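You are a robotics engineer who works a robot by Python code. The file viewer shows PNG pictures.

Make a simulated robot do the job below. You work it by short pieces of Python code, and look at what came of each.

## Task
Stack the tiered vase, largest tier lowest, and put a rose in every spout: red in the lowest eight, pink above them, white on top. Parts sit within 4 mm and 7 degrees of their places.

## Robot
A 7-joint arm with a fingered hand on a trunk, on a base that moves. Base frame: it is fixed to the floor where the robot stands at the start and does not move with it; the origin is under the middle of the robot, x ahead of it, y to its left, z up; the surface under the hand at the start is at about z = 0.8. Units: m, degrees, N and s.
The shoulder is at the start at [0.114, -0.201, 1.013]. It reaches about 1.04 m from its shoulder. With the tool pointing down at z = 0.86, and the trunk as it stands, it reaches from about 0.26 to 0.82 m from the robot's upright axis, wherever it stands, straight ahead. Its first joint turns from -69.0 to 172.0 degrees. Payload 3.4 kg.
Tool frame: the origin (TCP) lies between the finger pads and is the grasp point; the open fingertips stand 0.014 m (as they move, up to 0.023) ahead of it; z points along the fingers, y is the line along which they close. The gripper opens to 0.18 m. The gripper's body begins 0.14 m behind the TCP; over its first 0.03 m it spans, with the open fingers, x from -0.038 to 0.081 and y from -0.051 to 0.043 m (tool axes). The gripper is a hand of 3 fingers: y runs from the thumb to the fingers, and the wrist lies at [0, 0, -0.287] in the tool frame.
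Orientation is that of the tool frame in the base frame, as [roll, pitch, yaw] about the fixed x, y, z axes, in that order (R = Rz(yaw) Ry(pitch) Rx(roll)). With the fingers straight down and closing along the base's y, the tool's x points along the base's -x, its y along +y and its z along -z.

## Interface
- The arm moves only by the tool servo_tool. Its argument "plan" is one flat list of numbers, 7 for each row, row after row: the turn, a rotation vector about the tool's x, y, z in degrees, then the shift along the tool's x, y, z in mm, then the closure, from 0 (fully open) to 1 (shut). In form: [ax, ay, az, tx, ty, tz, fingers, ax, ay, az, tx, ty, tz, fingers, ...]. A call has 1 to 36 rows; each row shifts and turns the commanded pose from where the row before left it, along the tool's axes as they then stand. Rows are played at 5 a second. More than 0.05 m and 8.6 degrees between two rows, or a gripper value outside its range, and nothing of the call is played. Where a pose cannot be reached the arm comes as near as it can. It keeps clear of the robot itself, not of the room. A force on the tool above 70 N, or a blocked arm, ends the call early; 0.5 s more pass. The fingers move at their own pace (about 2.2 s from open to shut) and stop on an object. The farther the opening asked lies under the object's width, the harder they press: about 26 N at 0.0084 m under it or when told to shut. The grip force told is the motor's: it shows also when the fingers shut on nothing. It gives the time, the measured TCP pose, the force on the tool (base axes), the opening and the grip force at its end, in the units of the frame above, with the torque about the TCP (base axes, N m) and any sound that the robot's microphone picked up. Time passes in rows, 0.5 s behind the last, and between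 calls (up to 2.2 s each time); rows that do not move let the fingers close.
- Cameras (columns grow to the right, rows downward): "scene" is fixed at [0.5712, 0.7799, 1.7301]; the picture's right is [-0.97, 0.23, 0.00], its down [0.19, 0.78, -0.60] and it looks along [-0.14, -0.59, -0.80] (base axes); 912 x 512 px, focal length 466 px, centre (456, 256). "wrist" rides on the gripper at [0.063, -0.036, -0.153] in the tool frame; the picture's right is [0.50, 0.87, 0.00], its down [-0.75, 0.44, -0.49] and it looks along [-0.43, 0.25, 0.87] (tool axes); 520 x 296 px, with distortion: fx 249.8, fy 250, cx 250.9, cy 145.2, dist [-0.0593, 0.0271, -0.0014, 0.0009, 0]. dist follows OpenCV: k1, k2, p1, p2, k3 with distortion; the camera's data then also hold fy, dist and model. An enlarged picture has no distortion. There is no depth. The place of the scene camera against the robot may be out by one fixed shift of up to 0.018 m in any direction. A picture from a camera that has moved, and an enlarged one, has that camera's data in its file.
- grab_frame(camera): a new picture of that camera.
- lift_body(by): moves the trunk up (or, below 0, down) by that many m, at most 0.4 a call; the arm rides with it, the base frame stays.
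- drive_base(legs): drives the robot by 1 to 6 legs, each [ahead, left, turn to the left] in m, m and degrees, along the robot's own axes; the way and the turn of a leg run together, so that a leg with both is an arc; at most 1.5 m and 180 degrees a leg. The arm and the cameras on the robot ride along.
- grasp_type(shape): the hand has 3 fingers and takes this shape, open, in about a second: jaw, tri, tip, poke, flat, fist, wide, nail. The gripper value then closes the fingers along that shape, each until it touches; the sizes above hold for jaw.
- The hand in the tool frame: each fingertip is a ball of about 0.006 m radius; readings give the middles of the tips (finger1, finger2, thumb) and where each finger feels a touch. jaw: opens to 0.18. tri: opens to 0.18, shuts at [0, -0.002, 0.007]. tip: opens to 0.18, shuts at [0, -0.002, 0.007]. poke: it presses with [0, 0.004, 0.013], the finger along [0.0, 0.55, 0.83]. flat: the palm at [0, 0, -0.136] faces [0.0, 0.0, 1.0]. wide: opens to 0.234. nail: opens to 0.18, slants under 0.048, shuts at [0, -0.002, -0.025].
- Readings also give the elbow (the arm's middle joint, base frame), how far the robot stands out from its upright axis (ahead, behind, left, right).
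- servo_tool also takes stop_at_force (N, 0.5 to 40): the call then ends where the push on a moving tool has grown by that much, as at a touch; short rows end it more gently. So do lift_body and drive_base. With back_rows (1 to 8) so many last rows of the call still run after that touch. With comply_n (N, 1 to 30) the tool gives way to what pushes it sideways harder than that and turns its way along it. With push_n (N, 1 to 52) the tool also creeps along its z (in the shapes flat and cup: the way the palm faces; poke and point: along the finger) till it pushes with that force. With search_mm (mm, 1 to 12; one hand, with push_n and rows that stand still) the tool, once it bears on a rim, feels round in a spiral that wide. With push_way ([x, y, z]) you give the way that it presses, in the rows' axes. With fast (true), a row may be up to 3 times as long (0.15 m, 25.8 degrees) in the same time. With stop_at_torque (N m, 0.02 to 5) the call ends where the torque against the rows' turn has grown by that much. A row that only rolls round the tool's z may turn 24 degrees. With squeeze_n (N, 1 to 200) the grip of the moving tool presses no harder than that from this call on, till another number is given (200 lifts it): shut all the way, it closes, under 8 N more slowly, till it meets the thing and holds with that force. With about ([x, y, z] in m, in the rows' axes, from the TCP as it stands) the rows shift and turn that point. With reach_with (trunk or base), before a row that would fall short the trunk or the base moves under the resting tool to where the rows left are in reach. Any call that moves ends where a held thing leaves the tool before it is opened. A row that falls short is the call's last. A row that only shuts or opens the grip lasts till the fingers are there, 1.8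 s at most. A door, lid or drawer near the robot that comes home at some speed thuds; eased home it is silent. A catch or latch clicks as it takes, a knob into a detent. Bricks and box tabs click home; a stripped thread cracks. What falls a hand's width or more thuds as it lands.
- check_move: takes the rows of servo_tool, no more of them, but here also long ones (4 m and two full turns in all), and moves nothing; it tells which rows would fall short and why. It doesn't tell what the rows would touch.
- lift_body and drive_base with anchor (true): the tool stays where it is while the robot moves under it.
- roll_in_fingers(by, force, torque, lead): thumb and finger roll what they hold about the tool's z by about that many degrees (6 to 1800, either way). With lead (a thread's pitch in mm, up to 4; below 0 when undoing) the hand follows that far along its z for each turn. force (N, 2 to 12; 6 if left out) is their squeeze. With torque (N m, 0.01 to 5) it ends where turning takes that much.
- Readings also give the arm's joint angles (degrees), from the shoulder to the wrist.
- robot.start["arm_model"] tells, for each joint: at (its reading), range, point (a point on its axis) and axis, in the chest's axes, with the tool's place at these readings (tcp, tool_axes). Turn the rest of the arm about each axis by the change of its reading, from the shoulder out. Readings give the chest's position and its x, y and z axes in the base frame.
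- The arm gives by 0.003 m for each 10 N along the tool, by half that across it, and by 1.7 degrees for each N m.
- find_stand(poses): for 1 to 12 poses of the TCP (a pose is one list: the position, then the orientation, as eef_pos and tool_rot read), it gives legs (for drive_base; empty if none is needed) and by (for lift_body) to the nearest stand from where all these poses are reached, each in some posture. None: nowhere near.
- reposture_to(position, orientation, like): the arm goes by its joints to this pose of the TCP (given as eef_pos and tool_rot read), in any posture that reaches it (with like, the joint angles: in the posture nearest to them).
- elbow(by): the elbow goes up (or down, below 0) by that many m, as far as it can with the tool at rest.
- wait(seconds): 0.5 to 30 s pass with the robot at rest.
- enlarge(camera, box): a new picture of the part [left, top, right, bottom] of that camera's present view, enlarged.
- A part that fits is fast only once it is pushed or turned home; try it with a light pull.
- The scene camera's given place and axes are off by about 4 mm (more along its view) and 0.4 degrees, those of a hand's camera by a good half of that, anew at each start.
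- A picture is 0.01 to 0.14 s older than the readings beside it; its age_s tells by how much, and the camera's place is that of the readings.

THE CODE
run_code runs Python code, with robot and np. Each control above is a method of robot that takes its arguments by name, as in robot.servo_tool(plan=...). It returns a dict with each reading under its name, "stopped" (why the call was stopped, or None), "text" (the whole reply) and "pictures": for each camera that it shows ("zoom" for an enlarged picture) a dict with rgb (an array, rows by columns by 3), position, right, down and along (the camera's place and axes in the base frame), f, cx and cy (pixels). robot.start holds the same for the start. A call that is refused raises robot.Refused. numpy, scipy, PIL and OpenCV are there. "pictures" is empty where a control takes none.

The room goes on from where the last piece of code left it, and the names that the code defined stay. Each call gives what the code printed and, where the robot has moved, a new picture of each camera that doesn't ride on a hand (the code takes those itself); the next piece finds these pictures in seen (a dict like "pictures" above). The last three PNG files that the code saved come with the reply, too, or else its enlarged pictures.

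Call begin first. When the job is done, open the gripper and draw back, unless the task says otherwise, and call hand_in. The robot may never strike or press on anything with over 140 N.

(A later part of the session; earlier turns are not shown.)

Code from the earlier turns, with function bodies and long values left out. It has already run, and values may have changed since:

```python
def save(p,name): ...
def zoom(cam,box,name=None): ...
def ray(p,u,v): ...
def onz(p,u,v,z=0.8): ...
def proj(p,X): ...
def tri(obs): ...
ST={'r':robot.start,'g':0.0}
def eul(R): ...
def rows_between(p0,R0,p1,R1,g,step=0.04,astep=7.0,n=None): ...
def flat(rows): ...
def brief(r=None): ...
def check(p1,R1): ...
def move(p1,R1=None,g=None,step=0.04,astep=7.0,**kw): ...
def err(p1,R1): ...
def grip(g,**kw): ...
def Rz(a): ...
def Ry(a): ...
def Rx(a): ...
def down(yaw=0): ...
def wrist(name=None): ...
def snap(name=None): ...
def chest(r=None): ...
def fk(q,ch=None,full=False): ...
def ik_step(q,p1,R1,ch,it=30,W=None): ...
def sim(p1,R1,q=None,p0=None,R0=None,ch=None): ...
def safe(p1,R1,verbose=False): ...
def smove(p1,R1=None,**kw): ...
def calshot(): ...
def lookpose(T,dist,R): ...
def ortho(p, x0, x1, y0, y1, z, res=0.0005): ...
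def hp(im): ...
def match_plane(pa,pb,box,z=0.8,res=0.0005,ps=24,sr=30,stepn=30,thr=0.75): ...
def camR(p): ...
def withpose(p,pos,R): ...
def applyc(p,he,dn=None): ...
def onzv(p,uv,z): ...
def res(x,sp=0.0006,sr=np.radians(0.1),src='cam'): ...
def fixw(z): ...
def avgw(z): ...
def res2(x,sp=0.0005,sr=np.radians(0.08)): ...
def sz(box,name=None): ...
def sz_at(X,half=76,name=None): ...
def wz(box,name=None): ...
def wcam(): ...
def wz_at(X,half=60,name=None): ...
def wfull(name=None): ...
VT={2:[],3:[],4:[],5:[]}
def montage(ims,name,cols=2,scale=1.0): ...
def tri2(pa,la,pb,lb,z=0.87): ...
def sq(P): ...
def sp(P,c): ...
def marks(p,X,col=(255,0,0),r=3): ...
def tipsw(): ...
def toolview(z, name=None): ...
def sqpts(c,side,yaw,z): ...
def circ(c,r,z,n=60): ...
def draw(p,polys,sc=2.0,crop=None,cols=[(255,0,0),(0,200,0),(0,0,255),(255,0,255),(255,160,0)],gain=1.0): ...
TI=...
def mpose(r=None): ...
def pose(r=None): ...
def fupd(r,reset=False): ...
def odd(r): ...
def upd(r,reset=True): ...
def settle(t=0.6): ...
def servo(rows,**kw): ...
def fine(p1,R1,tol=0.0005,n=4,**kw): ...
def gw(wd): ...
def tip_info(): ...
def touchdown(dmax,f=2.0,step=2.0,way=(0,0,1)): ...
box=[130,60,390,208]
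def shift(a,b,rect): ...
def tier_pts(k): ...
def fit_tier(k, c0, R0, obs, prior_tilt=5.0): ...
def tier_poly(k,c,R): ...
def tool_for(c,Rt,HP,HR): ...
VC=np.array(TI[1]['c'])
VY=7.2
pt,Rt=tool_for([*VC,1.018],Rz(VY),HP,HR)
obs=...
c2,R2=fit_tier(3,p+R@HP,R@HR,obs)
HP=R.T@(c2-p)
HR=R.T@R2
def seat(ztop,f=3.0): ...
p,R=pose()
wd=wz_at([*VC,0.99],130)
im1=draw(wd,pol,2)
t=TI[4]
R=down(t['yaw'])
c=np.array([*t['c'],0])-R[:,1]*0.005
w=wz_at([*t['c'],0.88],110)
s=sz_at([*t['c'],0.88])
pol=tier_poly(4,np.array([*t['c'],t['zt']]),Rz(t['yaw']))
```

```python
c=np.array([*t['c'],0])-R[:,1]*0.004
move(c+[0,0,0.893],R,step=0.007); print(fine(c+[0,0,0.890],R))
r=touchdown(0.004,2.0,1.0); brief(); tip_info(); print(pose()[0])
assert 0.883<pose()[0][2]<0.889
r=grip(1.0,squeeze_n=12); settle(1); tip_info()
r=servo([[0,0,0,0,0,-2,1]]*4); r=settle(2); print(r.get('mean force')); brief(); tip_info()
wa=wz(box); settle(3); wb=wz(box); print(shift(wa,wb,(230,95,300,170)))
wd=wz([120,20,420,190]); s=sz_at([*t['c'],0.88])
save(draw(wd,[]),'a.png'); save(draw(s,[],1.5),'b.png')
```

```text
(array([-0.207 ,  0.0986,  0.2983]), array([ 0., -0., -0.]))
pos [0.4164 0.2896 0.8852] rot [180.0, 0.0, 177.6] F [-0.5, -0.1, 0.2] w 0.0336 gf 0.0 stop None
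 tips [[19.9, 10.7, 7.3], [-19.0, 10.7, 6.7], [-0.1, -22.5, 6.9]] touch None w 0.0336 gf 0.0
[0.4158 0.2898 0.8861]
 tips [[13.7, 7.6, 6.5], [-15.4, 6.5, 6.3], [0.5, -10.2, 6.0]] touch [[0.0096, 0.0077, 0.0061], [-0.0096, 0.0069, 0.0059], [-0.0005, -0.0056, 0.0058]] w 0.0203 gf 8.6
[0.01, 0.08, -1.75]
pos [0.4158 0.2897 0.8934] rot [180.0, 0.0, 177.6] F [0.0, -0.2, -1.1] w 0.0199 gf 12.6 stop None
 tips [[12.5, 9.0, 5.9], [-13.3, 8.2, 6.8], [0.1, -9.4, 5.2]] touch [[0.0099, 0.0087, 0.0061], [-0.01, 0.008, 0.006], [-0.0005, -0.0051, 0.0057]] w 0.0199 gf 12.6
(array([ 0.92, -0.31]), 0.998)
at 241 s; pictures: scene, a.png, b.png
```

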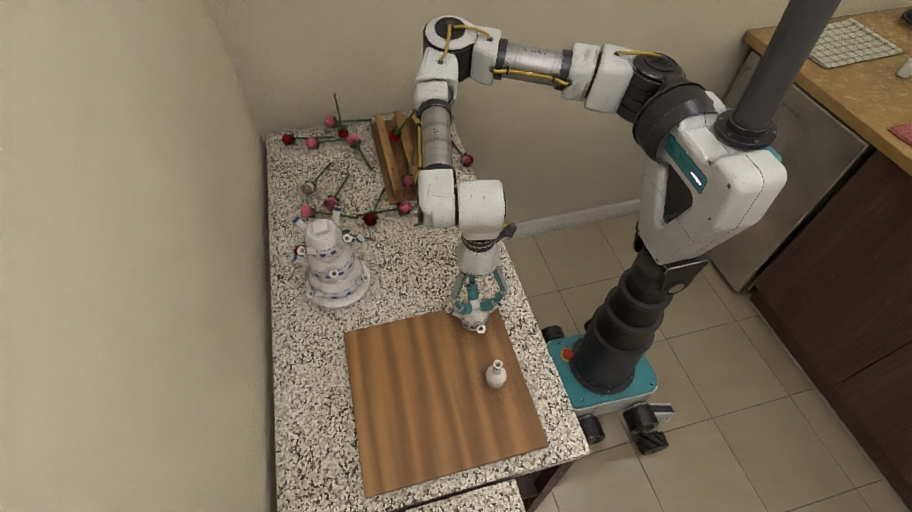

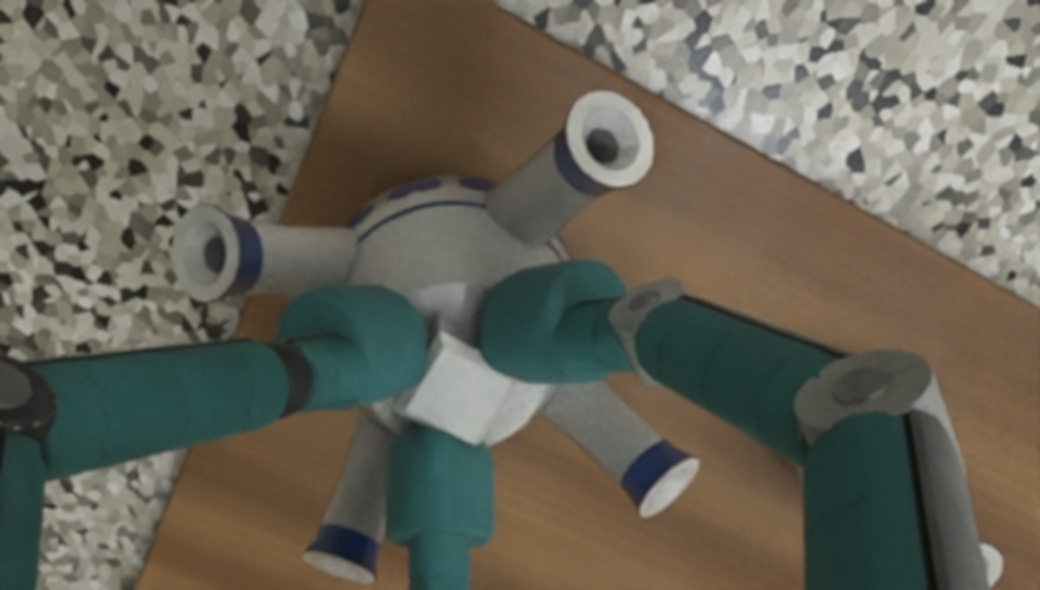

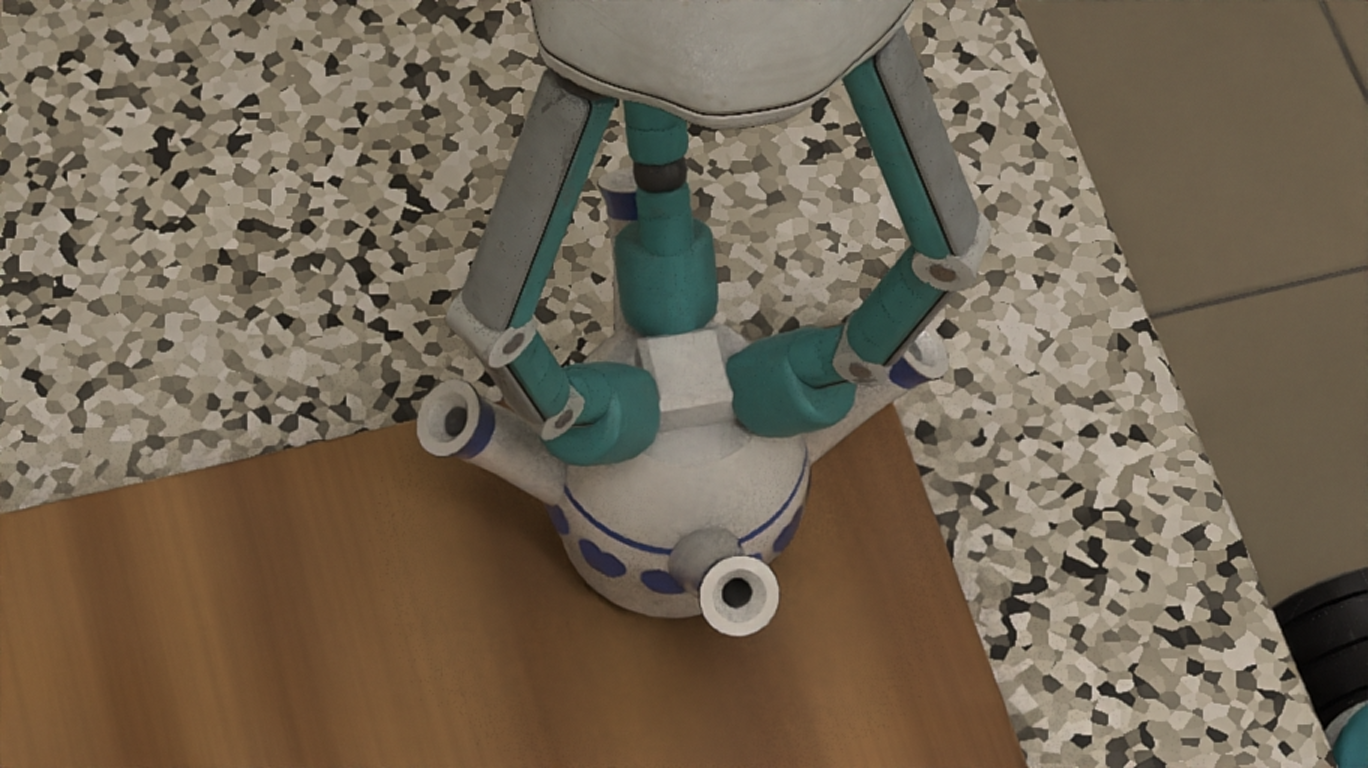

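```python
settle(5); wc=wz(box); sh=shift(wb,wc,(230,95,300,170)); print(sh); tip_info()
assert np.linalg.norm(sh[0])<1.2
obs=[(s,'m',u/1.5,v/1.5) for u,v in [(449,418),(739,596)]]+[(wd,'m',u/2,v/2) for u,v in [(206,254),(610,139),(670,487),(340,565)]]+[(wd,'p',u/2,v/2) for u,v in [(443,348),(478,442),(405,408)]]
p,R=pose()
c2,R2=fit_tier(4,np.array([0.416,0.295,0.889]),Rz(-2.4),obs)
HP=R.T@(c2-p); HR=R.T@R2; print(HP*1000)
move(p+[0,0,0.22],R,step=0.015)
pt,Rt=tool_for([*VC,1.105],Rz(VY),HP,HR)
smove(pt,Rt,step=0.02); tip_info()
pt,Rt=tool_for([*VC,1.083],Rz(VY),HP,HR)
move(pt,Rt,step=0.008); print(fine(pt,Rt)); settle(1); brief()
s=sz_at([*VC,1.04],76); wd=wz([120,20,420,190])
p,R=pose()
pol=tier_poly(4,p+R@HP,R@HR)+tier_poly(3,np.array([*VC,1.0025]),Rz(VY))[2:]
save(draw(s,pol,1.5),'a.png'); save(draw(wd,pol,2),'b.png')
```

```text
(array([-0.32,  0.39]), 0.995)
 tips [[12.5, 9.0, 5.9], [-14.0, 8.5, 6.7], [0.3, -8.2, 6.5]] touch [[0.01, 0.0083, 0.0065], [-0.0103, 0.0089, 0.0059], [0.0001, -0.0044, 0.0054]] w 0.019 gf 11.6
centre [0.4162 0.2953 0.8907] rpy [-2.6 -0.6 -2.3] res mm [ 0.4  0.   0.1 -0.3  0.4  0.6  0.4  0.7 -0.3 -0.3  0.4  0.1  0.3 -1.7 -0.5  0.6 -0.8  0.3]
[0.0526 5.6712 2.8807]
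 tips [[12.5, 9.0, 5.9], [-14.0, 8.5, 6.7], [0.3, -8.2, 6.5]] touch [[0.0109, 0.0089, 0.0069], [-0.0099, 0.0078, 0.0055], [0.0002, -0.0046, 0.0061]] w 0.019 gf 12.1
(array([ 0.2584, -0.1891,  0.2525]), array([ 0.1156,  0.0104, -0.1251]))
pos [0.7036 0.1017 1.0866] rot [177.2, -0.7, -173.1] F [-0.2, -0.7, -2.1] w 0.0194 gf 12.1 stop None
at 258 s; pictures: scene, a.png, b.png
```

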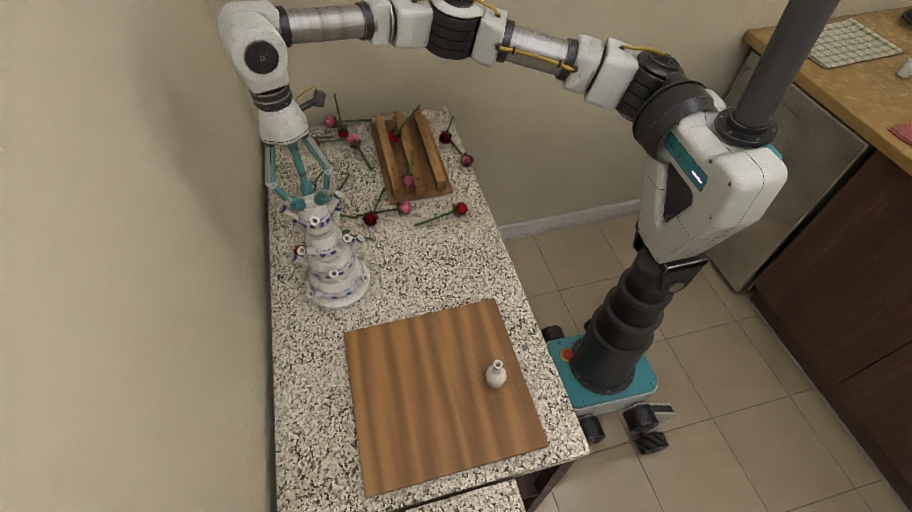

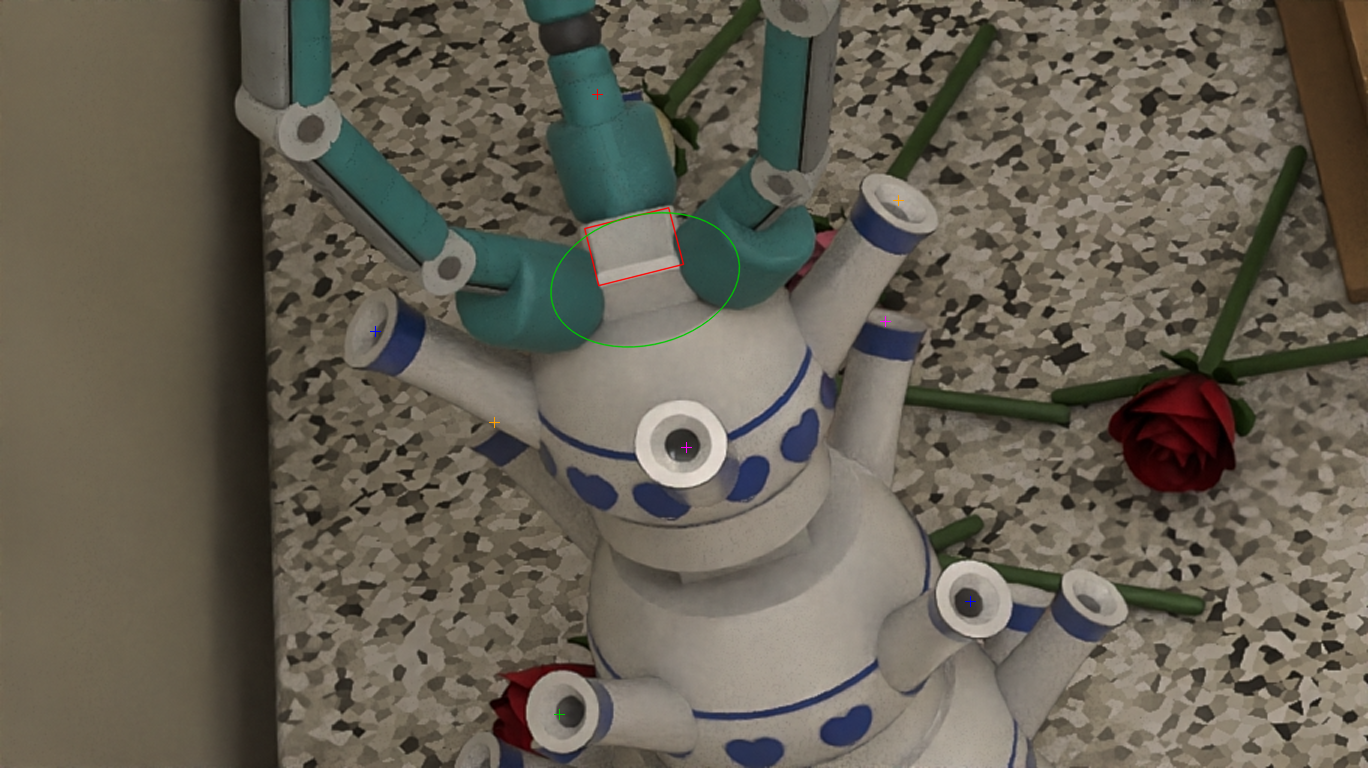

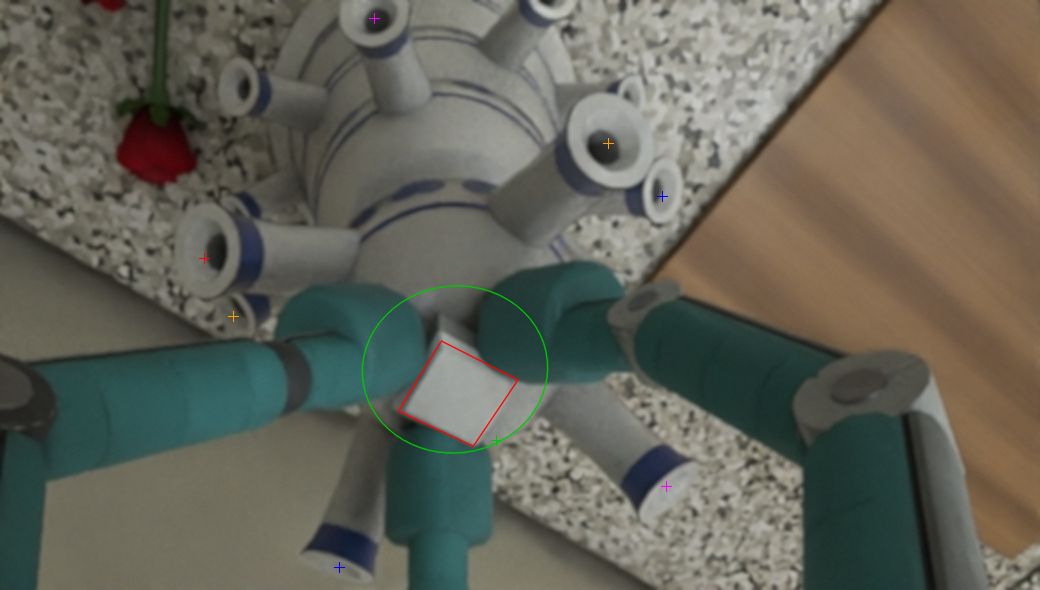

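```python
obs=[(s,'m',u/1.5,v/1.5) for u,v in [(373,329),(681,444),(899,204)]]+[(wd,'m',u/2,v/2) for u,v in [(207,250),(610,141),(669,491),(338,565)]]+[(wd,'p',u/2,v/2) for u,v in [(443,346),(478,442),(405,408)]]
p,R=pose()
c2,R2=fit_tier(4,p+R@HP,R@HR,obs); print('bottom',c2+R2@[0,0,-0.074])
HP=R.T@(c2-p); HR=R.T@R2
VC=np.array([0.7012,0.1076])
seat(1.0665,2.5)
```

```text
centre [0.702  0.1078 1.0835] rpy [ 1.6 -0.4  6.5] res mm [ 0.6 -0.1  0.6  0.1  0.2 -0.   0.5  0.7  0.5  0.6 -0.2  0.   0.2  0.3  0.  -1.4 -0.9  0.8 -1.1  0.2]
bottom [0.7023 0.11   1.0096]
  >> stopped in row 4: the force on the tool changed by as much as was asked; the commanded pose now lies on the row's line, as far along as the tool got
top at [0.701  0.1097 1.0804] want 1.0665
[-0.15, 0.19, -0.89] [-0.01, -0.03, -0.02]
 tips [[12.5, 9.0, 5.9], [-13.7, 8.3, 4.6], [0.3, -8.2, 6.5]] touch [[0.009, 0.0091, 0.0066], [-0.0105, 0.0095, 0.005], [0.0003, -0.0047, 0.006]] w 0.0186 gf 11.8
at 261 s; pictures: scene
```

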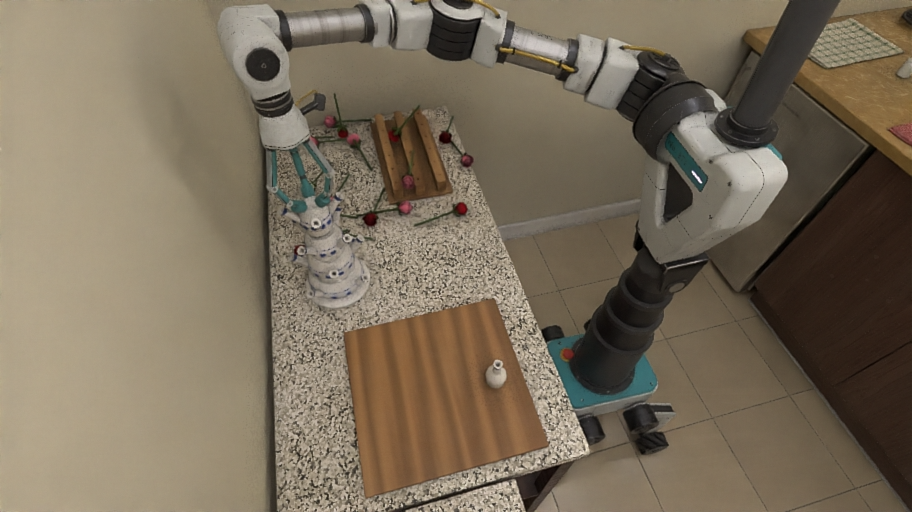

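```python
s2=sz_at([*VC,1.04],76); wd2=wz([120,20,420,190]); brief(); print(pose()[0])
p,R=pose()
pol=tier_poly(4,p+R@HP,R@HR)+tier_poly(3,np.array([*VC,1.0025]),Rz(VY))[:1]
save(draw(s2,pol,1.5),'a.png'); save(draw(wd2,pol,2),'b.png')
```

```text
pos [0.7024 0.1036 1.0832] rot [178.7, -1.0, -172.1] F [0.0, -0.1, -0.6] w 0.0186 gf 11.8 stop None
[0.7023 0.1036 1.0832]
at 261 s; pictures: a.png, b.png
```

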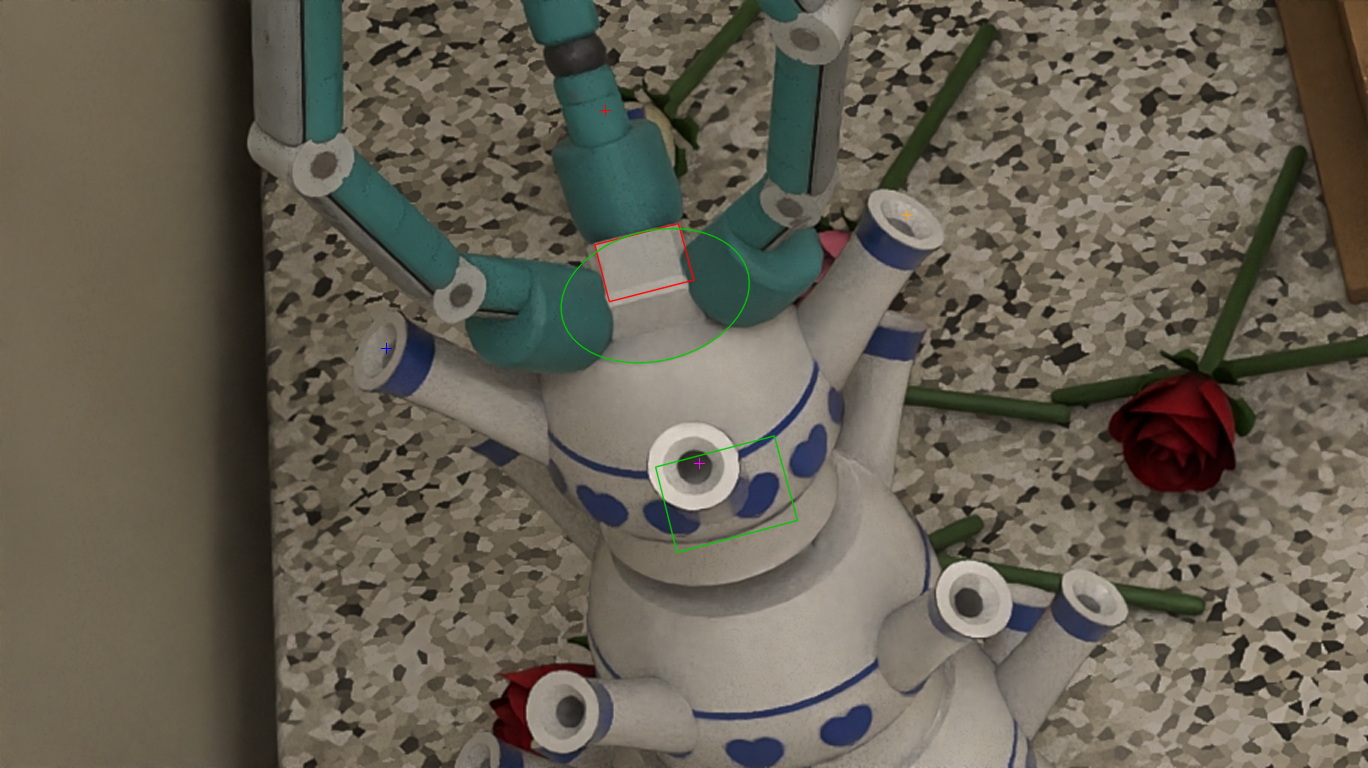

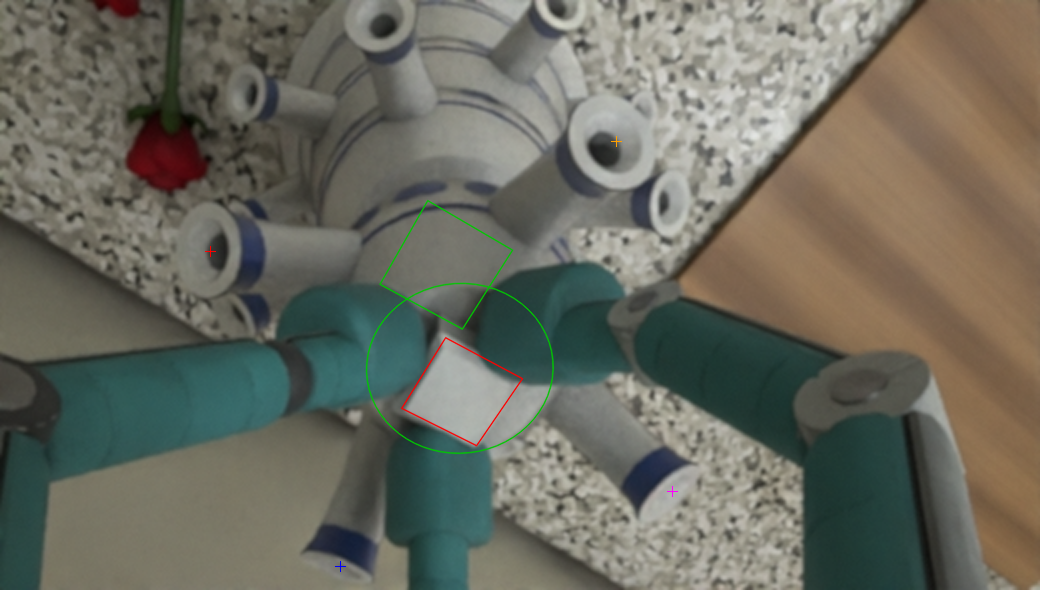

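```python
obs=[(s2,'m',u/1.5,v/1.5) for u,v in [(382,351),(694,466),(905,220)]]+[(wd2,'m',u/2,v/2) for u,v in [(208,250),(611,143),(669,491),(338,565)]]+[(wd2,'p',u/2,v/2) for u,v in [(444,346),(478,442),(405,408)]]
c2,R2=fit_tier(4,p+R@HP,R@HR,obs); print('bottom',c2+R2@[0,0,-0.075])
obs3=[(s2,'m',u/1.5,v/1.5) for u,v in [(564,711),(974,598)]]+[(wd2,'m',u/2,v/2) for u,v in [(380,18),(667,202)]]+[(wd,'m',u/2,v/2) for u,v in [(373,14),(661,191)]]
c3,R3=fit_tier(3,np.array([*VC,1.003]),Rz(VY),obs3,prior_tilt=0.05)
obs2=[(s2,'m',u/1.5,v/1.5) for u,v in [(1094,597)]]+[(wd2,'m',u/2,v/2) for u,v in [(246,93),(561,9)]]+[(wd,'m',u/2,v/2) for u,v in [(238,87)]]
c3,R3=fit_tier(2,np.array([*VC,0.939]),Rz(VY),obs2,prior_tilt=0.05)
```

```text
centre [0.7017 0.1099 1.0796] rpy [ 0.1 -0.2  7.3] res mm [ 0.4 -0.1  0.3  0.3 -0.1 -0.1  0.4  0.5  0.6  0.1 -0.   0.1  0.2  0.3  0.  -1.5 -0.7  0.8 -1.   0.1]
bottom [0.7019 0.11   1.0046]
centre [0.7012 0.1073 1.0025] rpy [ 0.  -0.   7.3] res mm [-0.4  0.3 -0.1  0.3 -0.8 -0.7  0.3 -0.3  0.1  0.2  0.5  0.3]
centre [0.7027 0.1085 0.9404] rpy [0.  0.  6.2] res mm [-0.8  0.6 -0.7 -0.6  0.8 -0.8  0.2  0.7]
at 261 s; pictures: none, as the robot has not moved
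```

```python
def wrow(d,n=1):
    R=pose()[1]; t=R.T@np.array(d,float)/n
    return [[0,0,0,*t,ST['g']]]*n
HP=R.T@(c2-p); HR=R.T@R2
servo(wrow([0,0,2.5],2)); servo(wrow([-0.5,-2.3,0],2)); settle(0.5)
p,R=pose(); print(p+R@HP)
dn=pose()[1].T@np.array([0,0,-1.])
r=touchdown(0.018,2.5,1.0,dn); p,R=pose(); print('top at',(p+R@HP))
r=settle(1); print(r.get('mean force'),r['moment']); tip_info()
```

```text
[0.7008 0.1074 1.0813]
  >> stopped in row 18: the force on the tool changed by as much as was asked; the commanded pose now lies on the row's line, as far along as the tool got
top at [0.7001 0.1069 1.0672]
[-0.08, 0.32, -0.72] [-0.03, 0.0, 0.0]
 tips [[12.5, 9.0, 5.9], [-13.7, 8.3, 4.6], [0.3, -8.2, 6.5]] touch [[0.0091, 0.009, 0.0057], [-0.0114, 0.0092, 0.0056], [0.0002, -0.0044, 0.0058]] w 0.019 gf 12.4
at 268 s; pictures: scene
```

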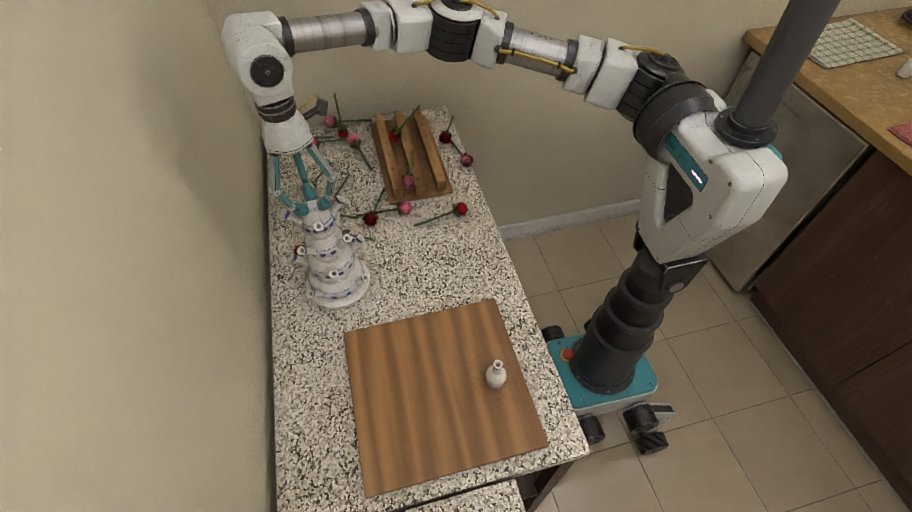

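```python
grip(gw(0.036)); settle(0.5); tip_info()
p,R=pose(); move(p+[0,0,0.04],R,step=0.01); settle()
wd4=wz([120,20,420,190])
smove([0.56,0.2,1.13],down(0)); settle()
s4=sz_at([*VC,1.03],76)
pol=tier_poly(4,np.array([*VC,1.0672]),Rz(VY))
save(draw(s4,pol,1.5),'a.png'); save(draw(wd4,pol,2),'b.png')
c5=(0.4071,0.4323)
pol5=[circ(c5,0.019,0.806),circ(c5,0.0205,0.832),circ(c5,0.0085,0.8813),circ(c5,0.0075,0.852)]
s5=sz_at([*c5,0.85],76)
montage([draw(VT[5][0],pol5,2,crop=(130,0,390,295)),draw(s5,pol5,2,crop=(326,110,586,405))],'c.png')
```

```text
tips [[20.8, 12.3, 6.7], [-20.7, 12.6, 7.6], [-0.2, -24.1, 7.6]] touch None w 0.0368 gf 0.0
at 274 s; pictures: scene, a.png, b.png, c.png
```

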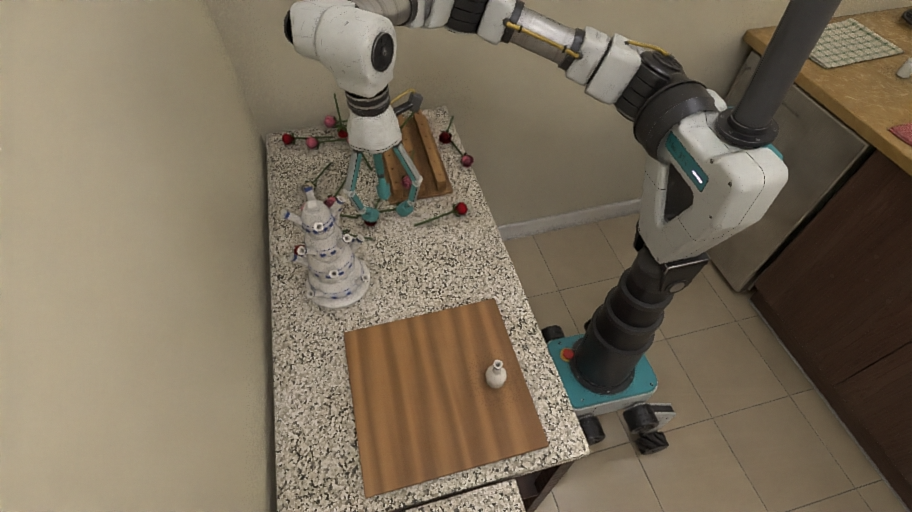

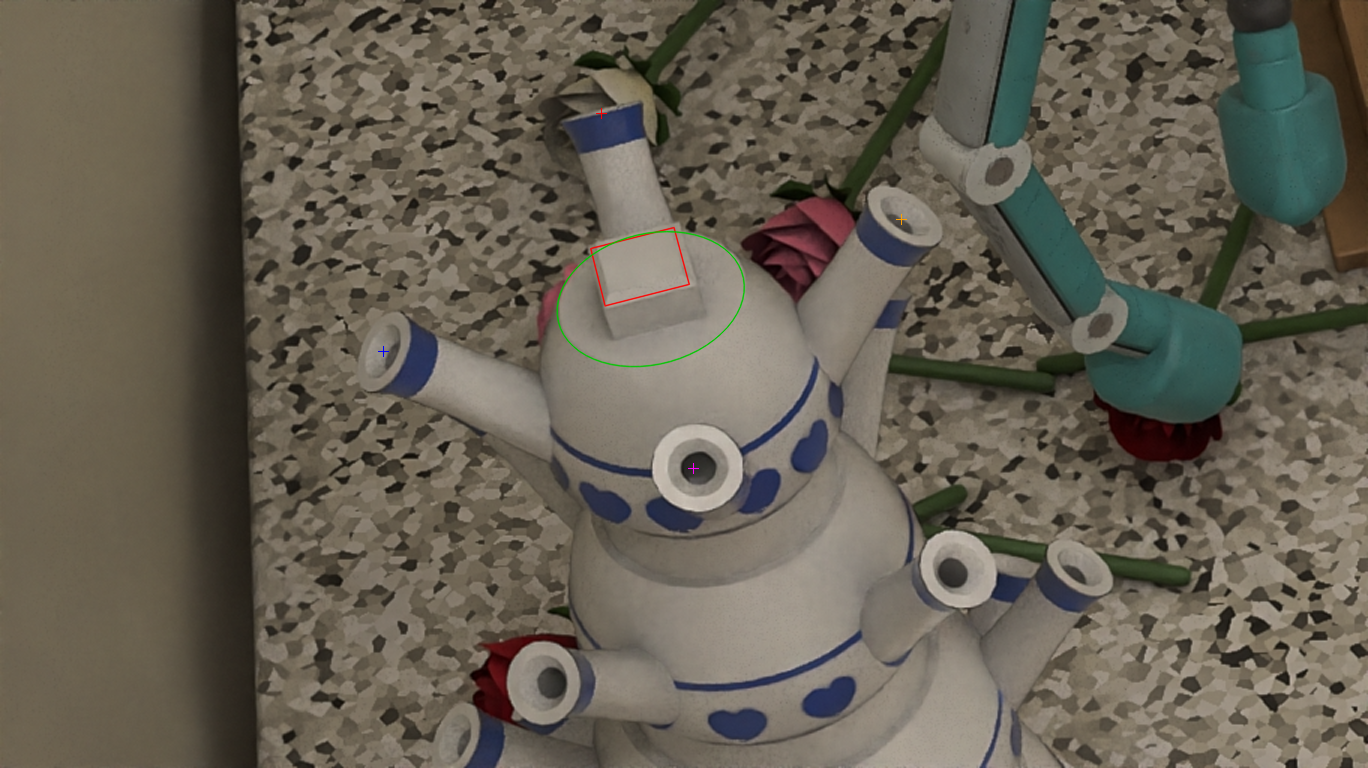

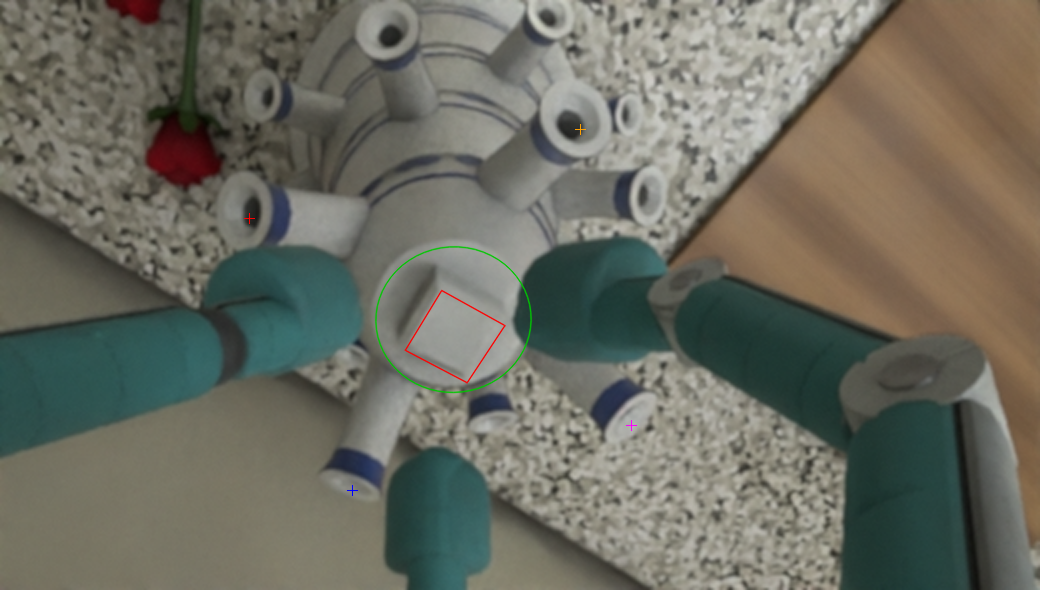

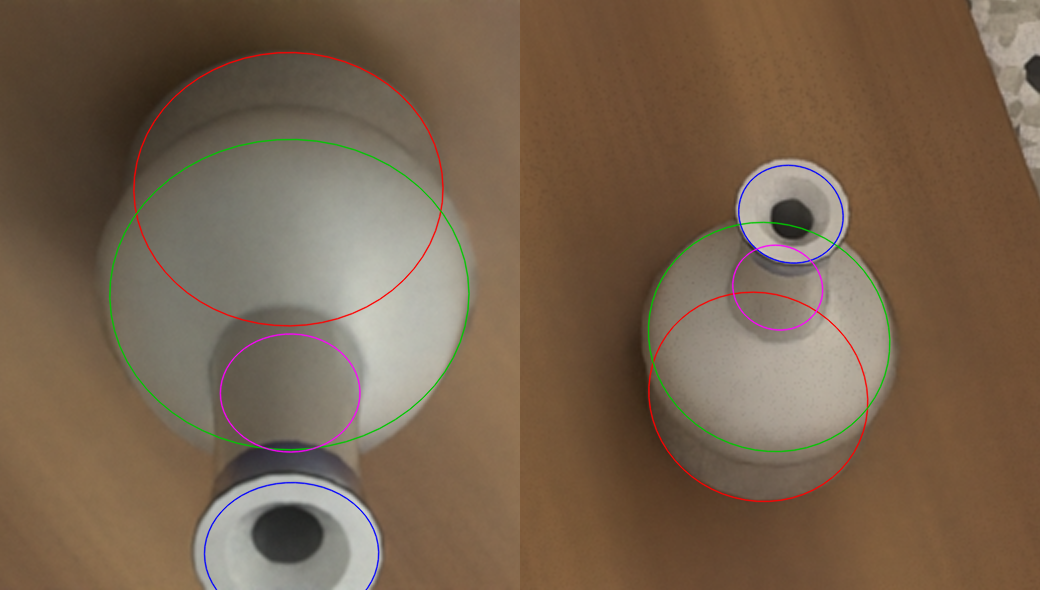

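```python
R=down(0)
smove([*c5,0.97],R,g=gw(0.066)); move([*c5,0.87],R,step=0.02); print(fine([*c5,0.845],R,step=0.01))
r=touchdown(0.010,3.0,2.0); brief(); tip_info()
r=grip(1.0,squeeze_n=10); settle(1); tip_info()
r=servo([[0,0,0,0,0,-2,1]]*4); r=settle(1.5); print(r.get('mean force')); brief(); tip_info()
wd=wz([120,20,420,190]); s=sz_at([*c5,0.86])
save(draw(wd,[]),'a.png'); save(s,'b.png')
```

```text
(array([-0.2524, -0.028 , -0.3366]), array([-0.0839, -0.028 , -0.0001]))
pos [0.4055 0.4328 0.8344] rot [-179.7, 0.1, -180.0] F [0.1, -0.3, 0.0] w 0.0656 gf 0.1 stop None
 tips [[33.7, 20.4, 7.9], [-34.1, 20.2, 7.3], [0.1, -38.8, 7.0]] touch None w 0.0656 gf 0.1
 tips [[3.1, 3.6, 8.6], [-4.4, 3.1, 7.0], [0.3, -2.6, 6.7]] touch None w 0.0001 gf 10.0
[0.15, -0.18, 0.05]
pos [0.4056 0.4326 0.8441] rot [-179.8, 0.1, -180.0] F [0.0, -0.4, -0.6] w 0.0001 gf 10.1 stop None
 tips [[3.1, 3.6, 8.6], [-4.4, 3.1, 7.0], [0.3, -2.6, 6.7]] touch None w 0.0001 gf 10.1
at 291 s; pictures: scene, a.png, b.png
```

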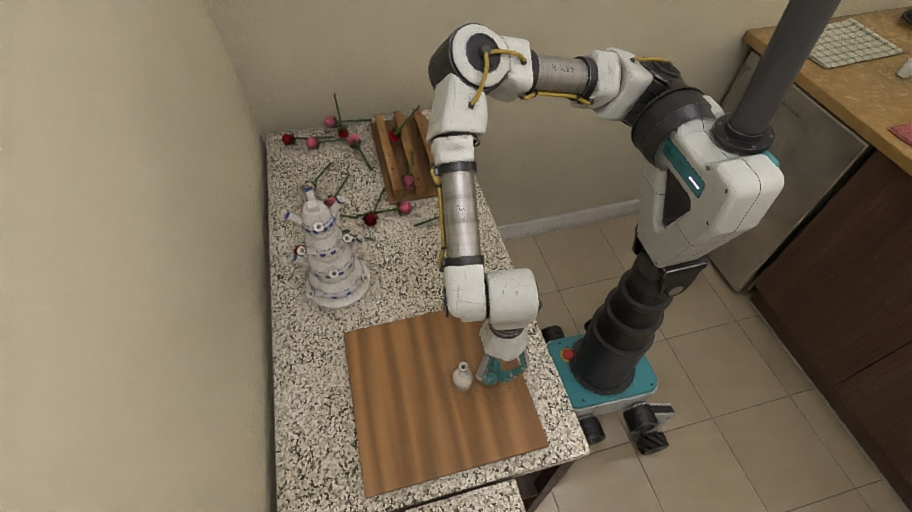

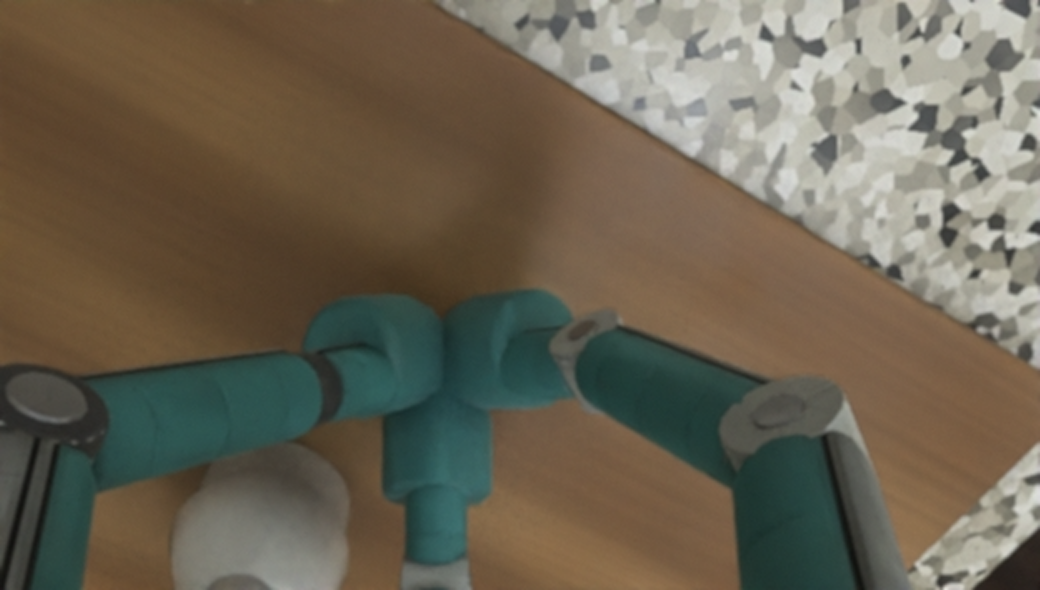

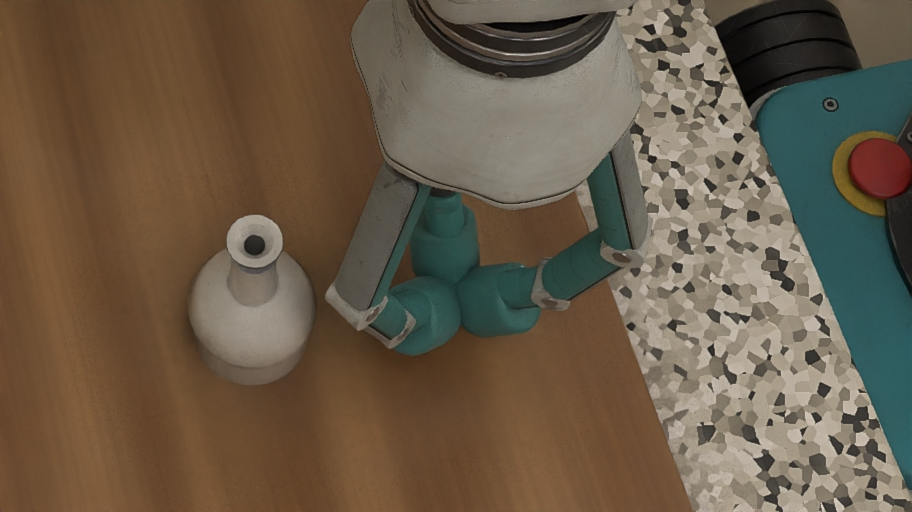

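```python
p,R=pose(); move(p+[0,0,0.09],R,step=0.02); grip(gw(0.07),squeeze_n=200)
c5n=onz(s,255,241,0.8813); print(c5n)
smove([c5n[0],c5n[1],0.93],down(0)); print(fine([c5n[0],c5n[1],0.91],down(0))); settle()
wd=wz_at([c5n[0],c5n[1],0.85],110)
c5=c5n[:2]
pol5=[circ(c5,0.0195,0.8056),circ(c5,0.0218,0.830),circ(c5,0.0093,0.8813)]
save(draw(wd,pol5),'a.png')
```

```text
[0.4735 0.4211 0.8813]
(array([-0.3074,  0.1085, -0.0925]), array([ 0.0888,  0.0444, -0.0001]))
at 296 s; pictures: scene, a.png
```

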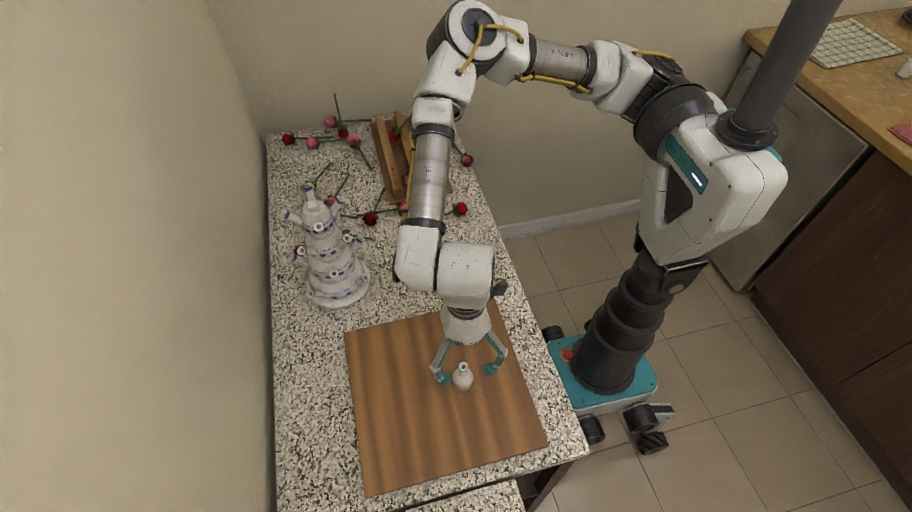

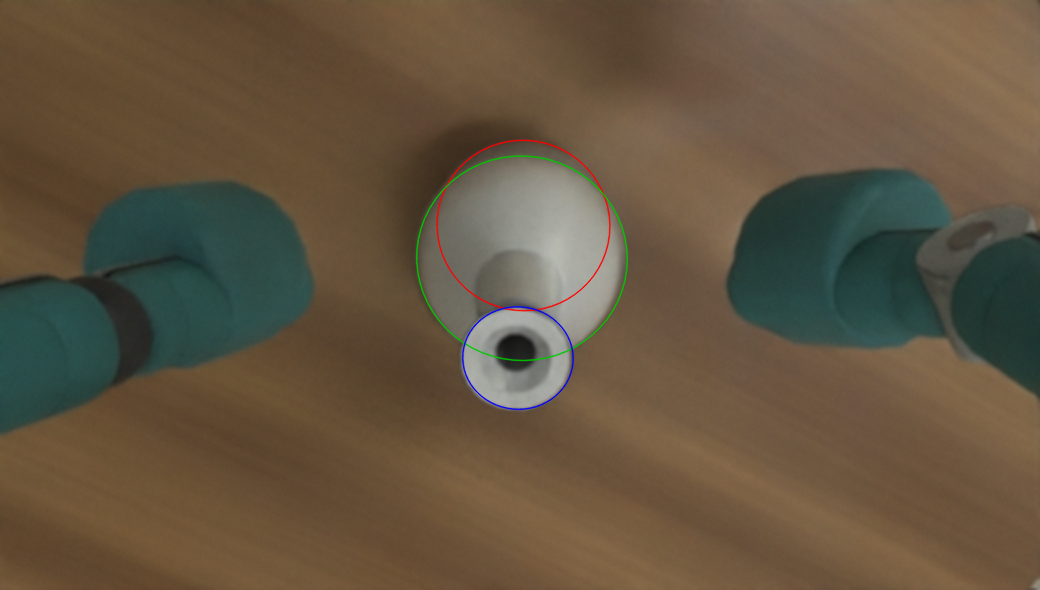

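```python
R=down(0)
move([*c5,0.845],R,step=0.012); print(fine([*c5,0.836],R,step=0.005))
for wd_ in (0.056,0.050,0.046,0.0425):
    grip(gw(wd_)); settle(0.5); print(wd_,end=''); tip_info()
    if ST['r']['gripper_force']>4: break
wd=wz([120,20,420,190]); s=sz_at([*c5,0.86])
save(draw(wd,pol5),'a.png'); save(draw(s,pol5,1),'b.png')
```

```text
(array([ 0.1041, -0.2377,  0.    ]), array([-0.    , -0.    ,  0.0304]))
0.056 tips [[30.1, 16.9, 6.8], [-30.1, 17.9, 7.6], [-0.4, -34.6, 7.3]] touch None w 0.0566 gf 0.1
0.05 tips [[26.8, 15.7, 7.4], [-26.7, 16.5, 8.7], [0.1, -31.2, 7.4]] touch None w 0.0498 gf 0.0
0.046 tips [[26.3, 15.0, 7.3], [-24.5, 15.0, 6.8], [0.5, -29.7, 6.9]] touch None w 0.046 gf 0.0
0.0425 tips [[24.7, 15.0, 6.8], [-23.1, 14.0, 7.4], [0.0, -28.3, 7.5]] touch [None, None, [0.0003, -0.0215, 0.006]] w 0.0428 gf 0.1
at 305 s; pictures: scene, a.png, b.png
```

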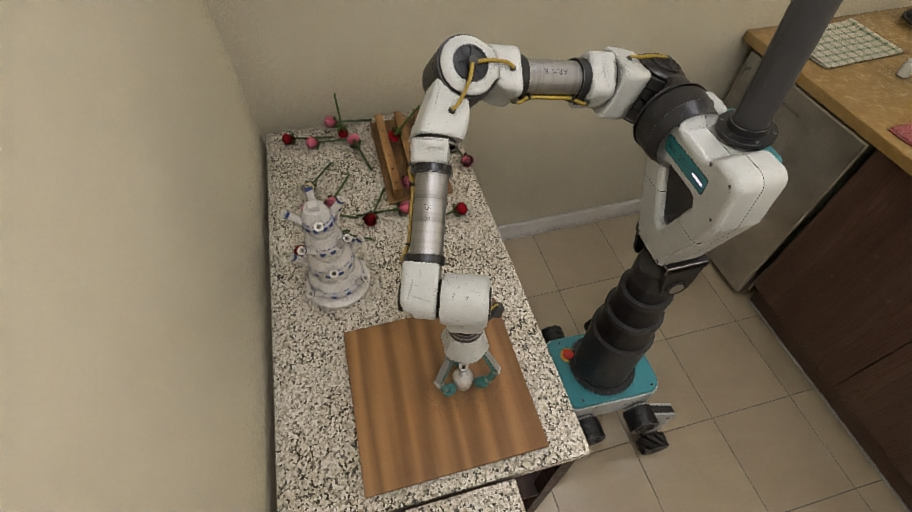

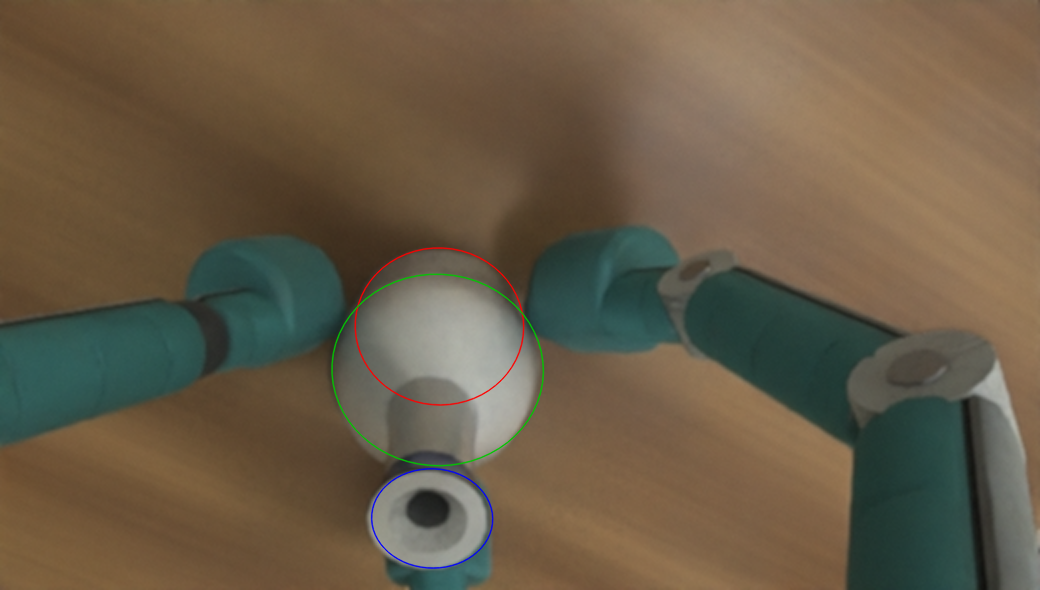

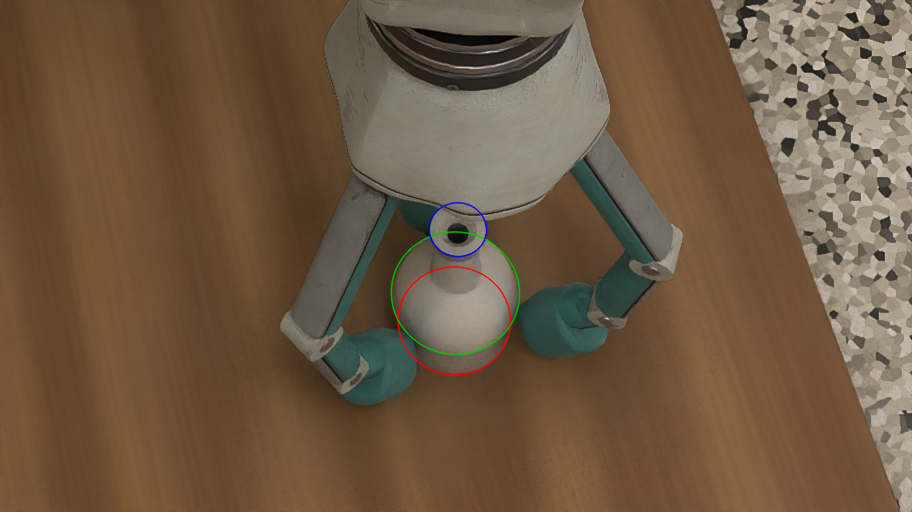

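```python
grip(gw(0.039)); settle(1.0); tip_info()
settle(1.0); tip_info()
wd=wz([120,20,420,190]); s=sz_at([*c5,0.86])
save(draw(wd,pol5),'a.png'); save(draw(s,pol5,1),'b.png')
```

```text
tips [[21.9, 12.2, 7.1], [-22.8, 12.6, 6.6], [-0.7, -25.9, 7.4]] touch [[0.0179, 0.011, 0.0057], [-0.0193, 0.0114, 0.0058], [0.0002, -0.022, 0.0058]] w 0.0402 gf 5.6
 tips [[21.9, 12.2, 7.1], [-22.8, 12.6, 6.6], [-0.7, -25.9, 7.4]] touch [[0.0186, 0.0117, 0.0056], [-0.0193, 0.0105, 0.0062], [-0.0001, -0.0219, 0.0064]] w 0.0402 gf 4.3
at 308 s; pictures: scene, a.png, b.png
```

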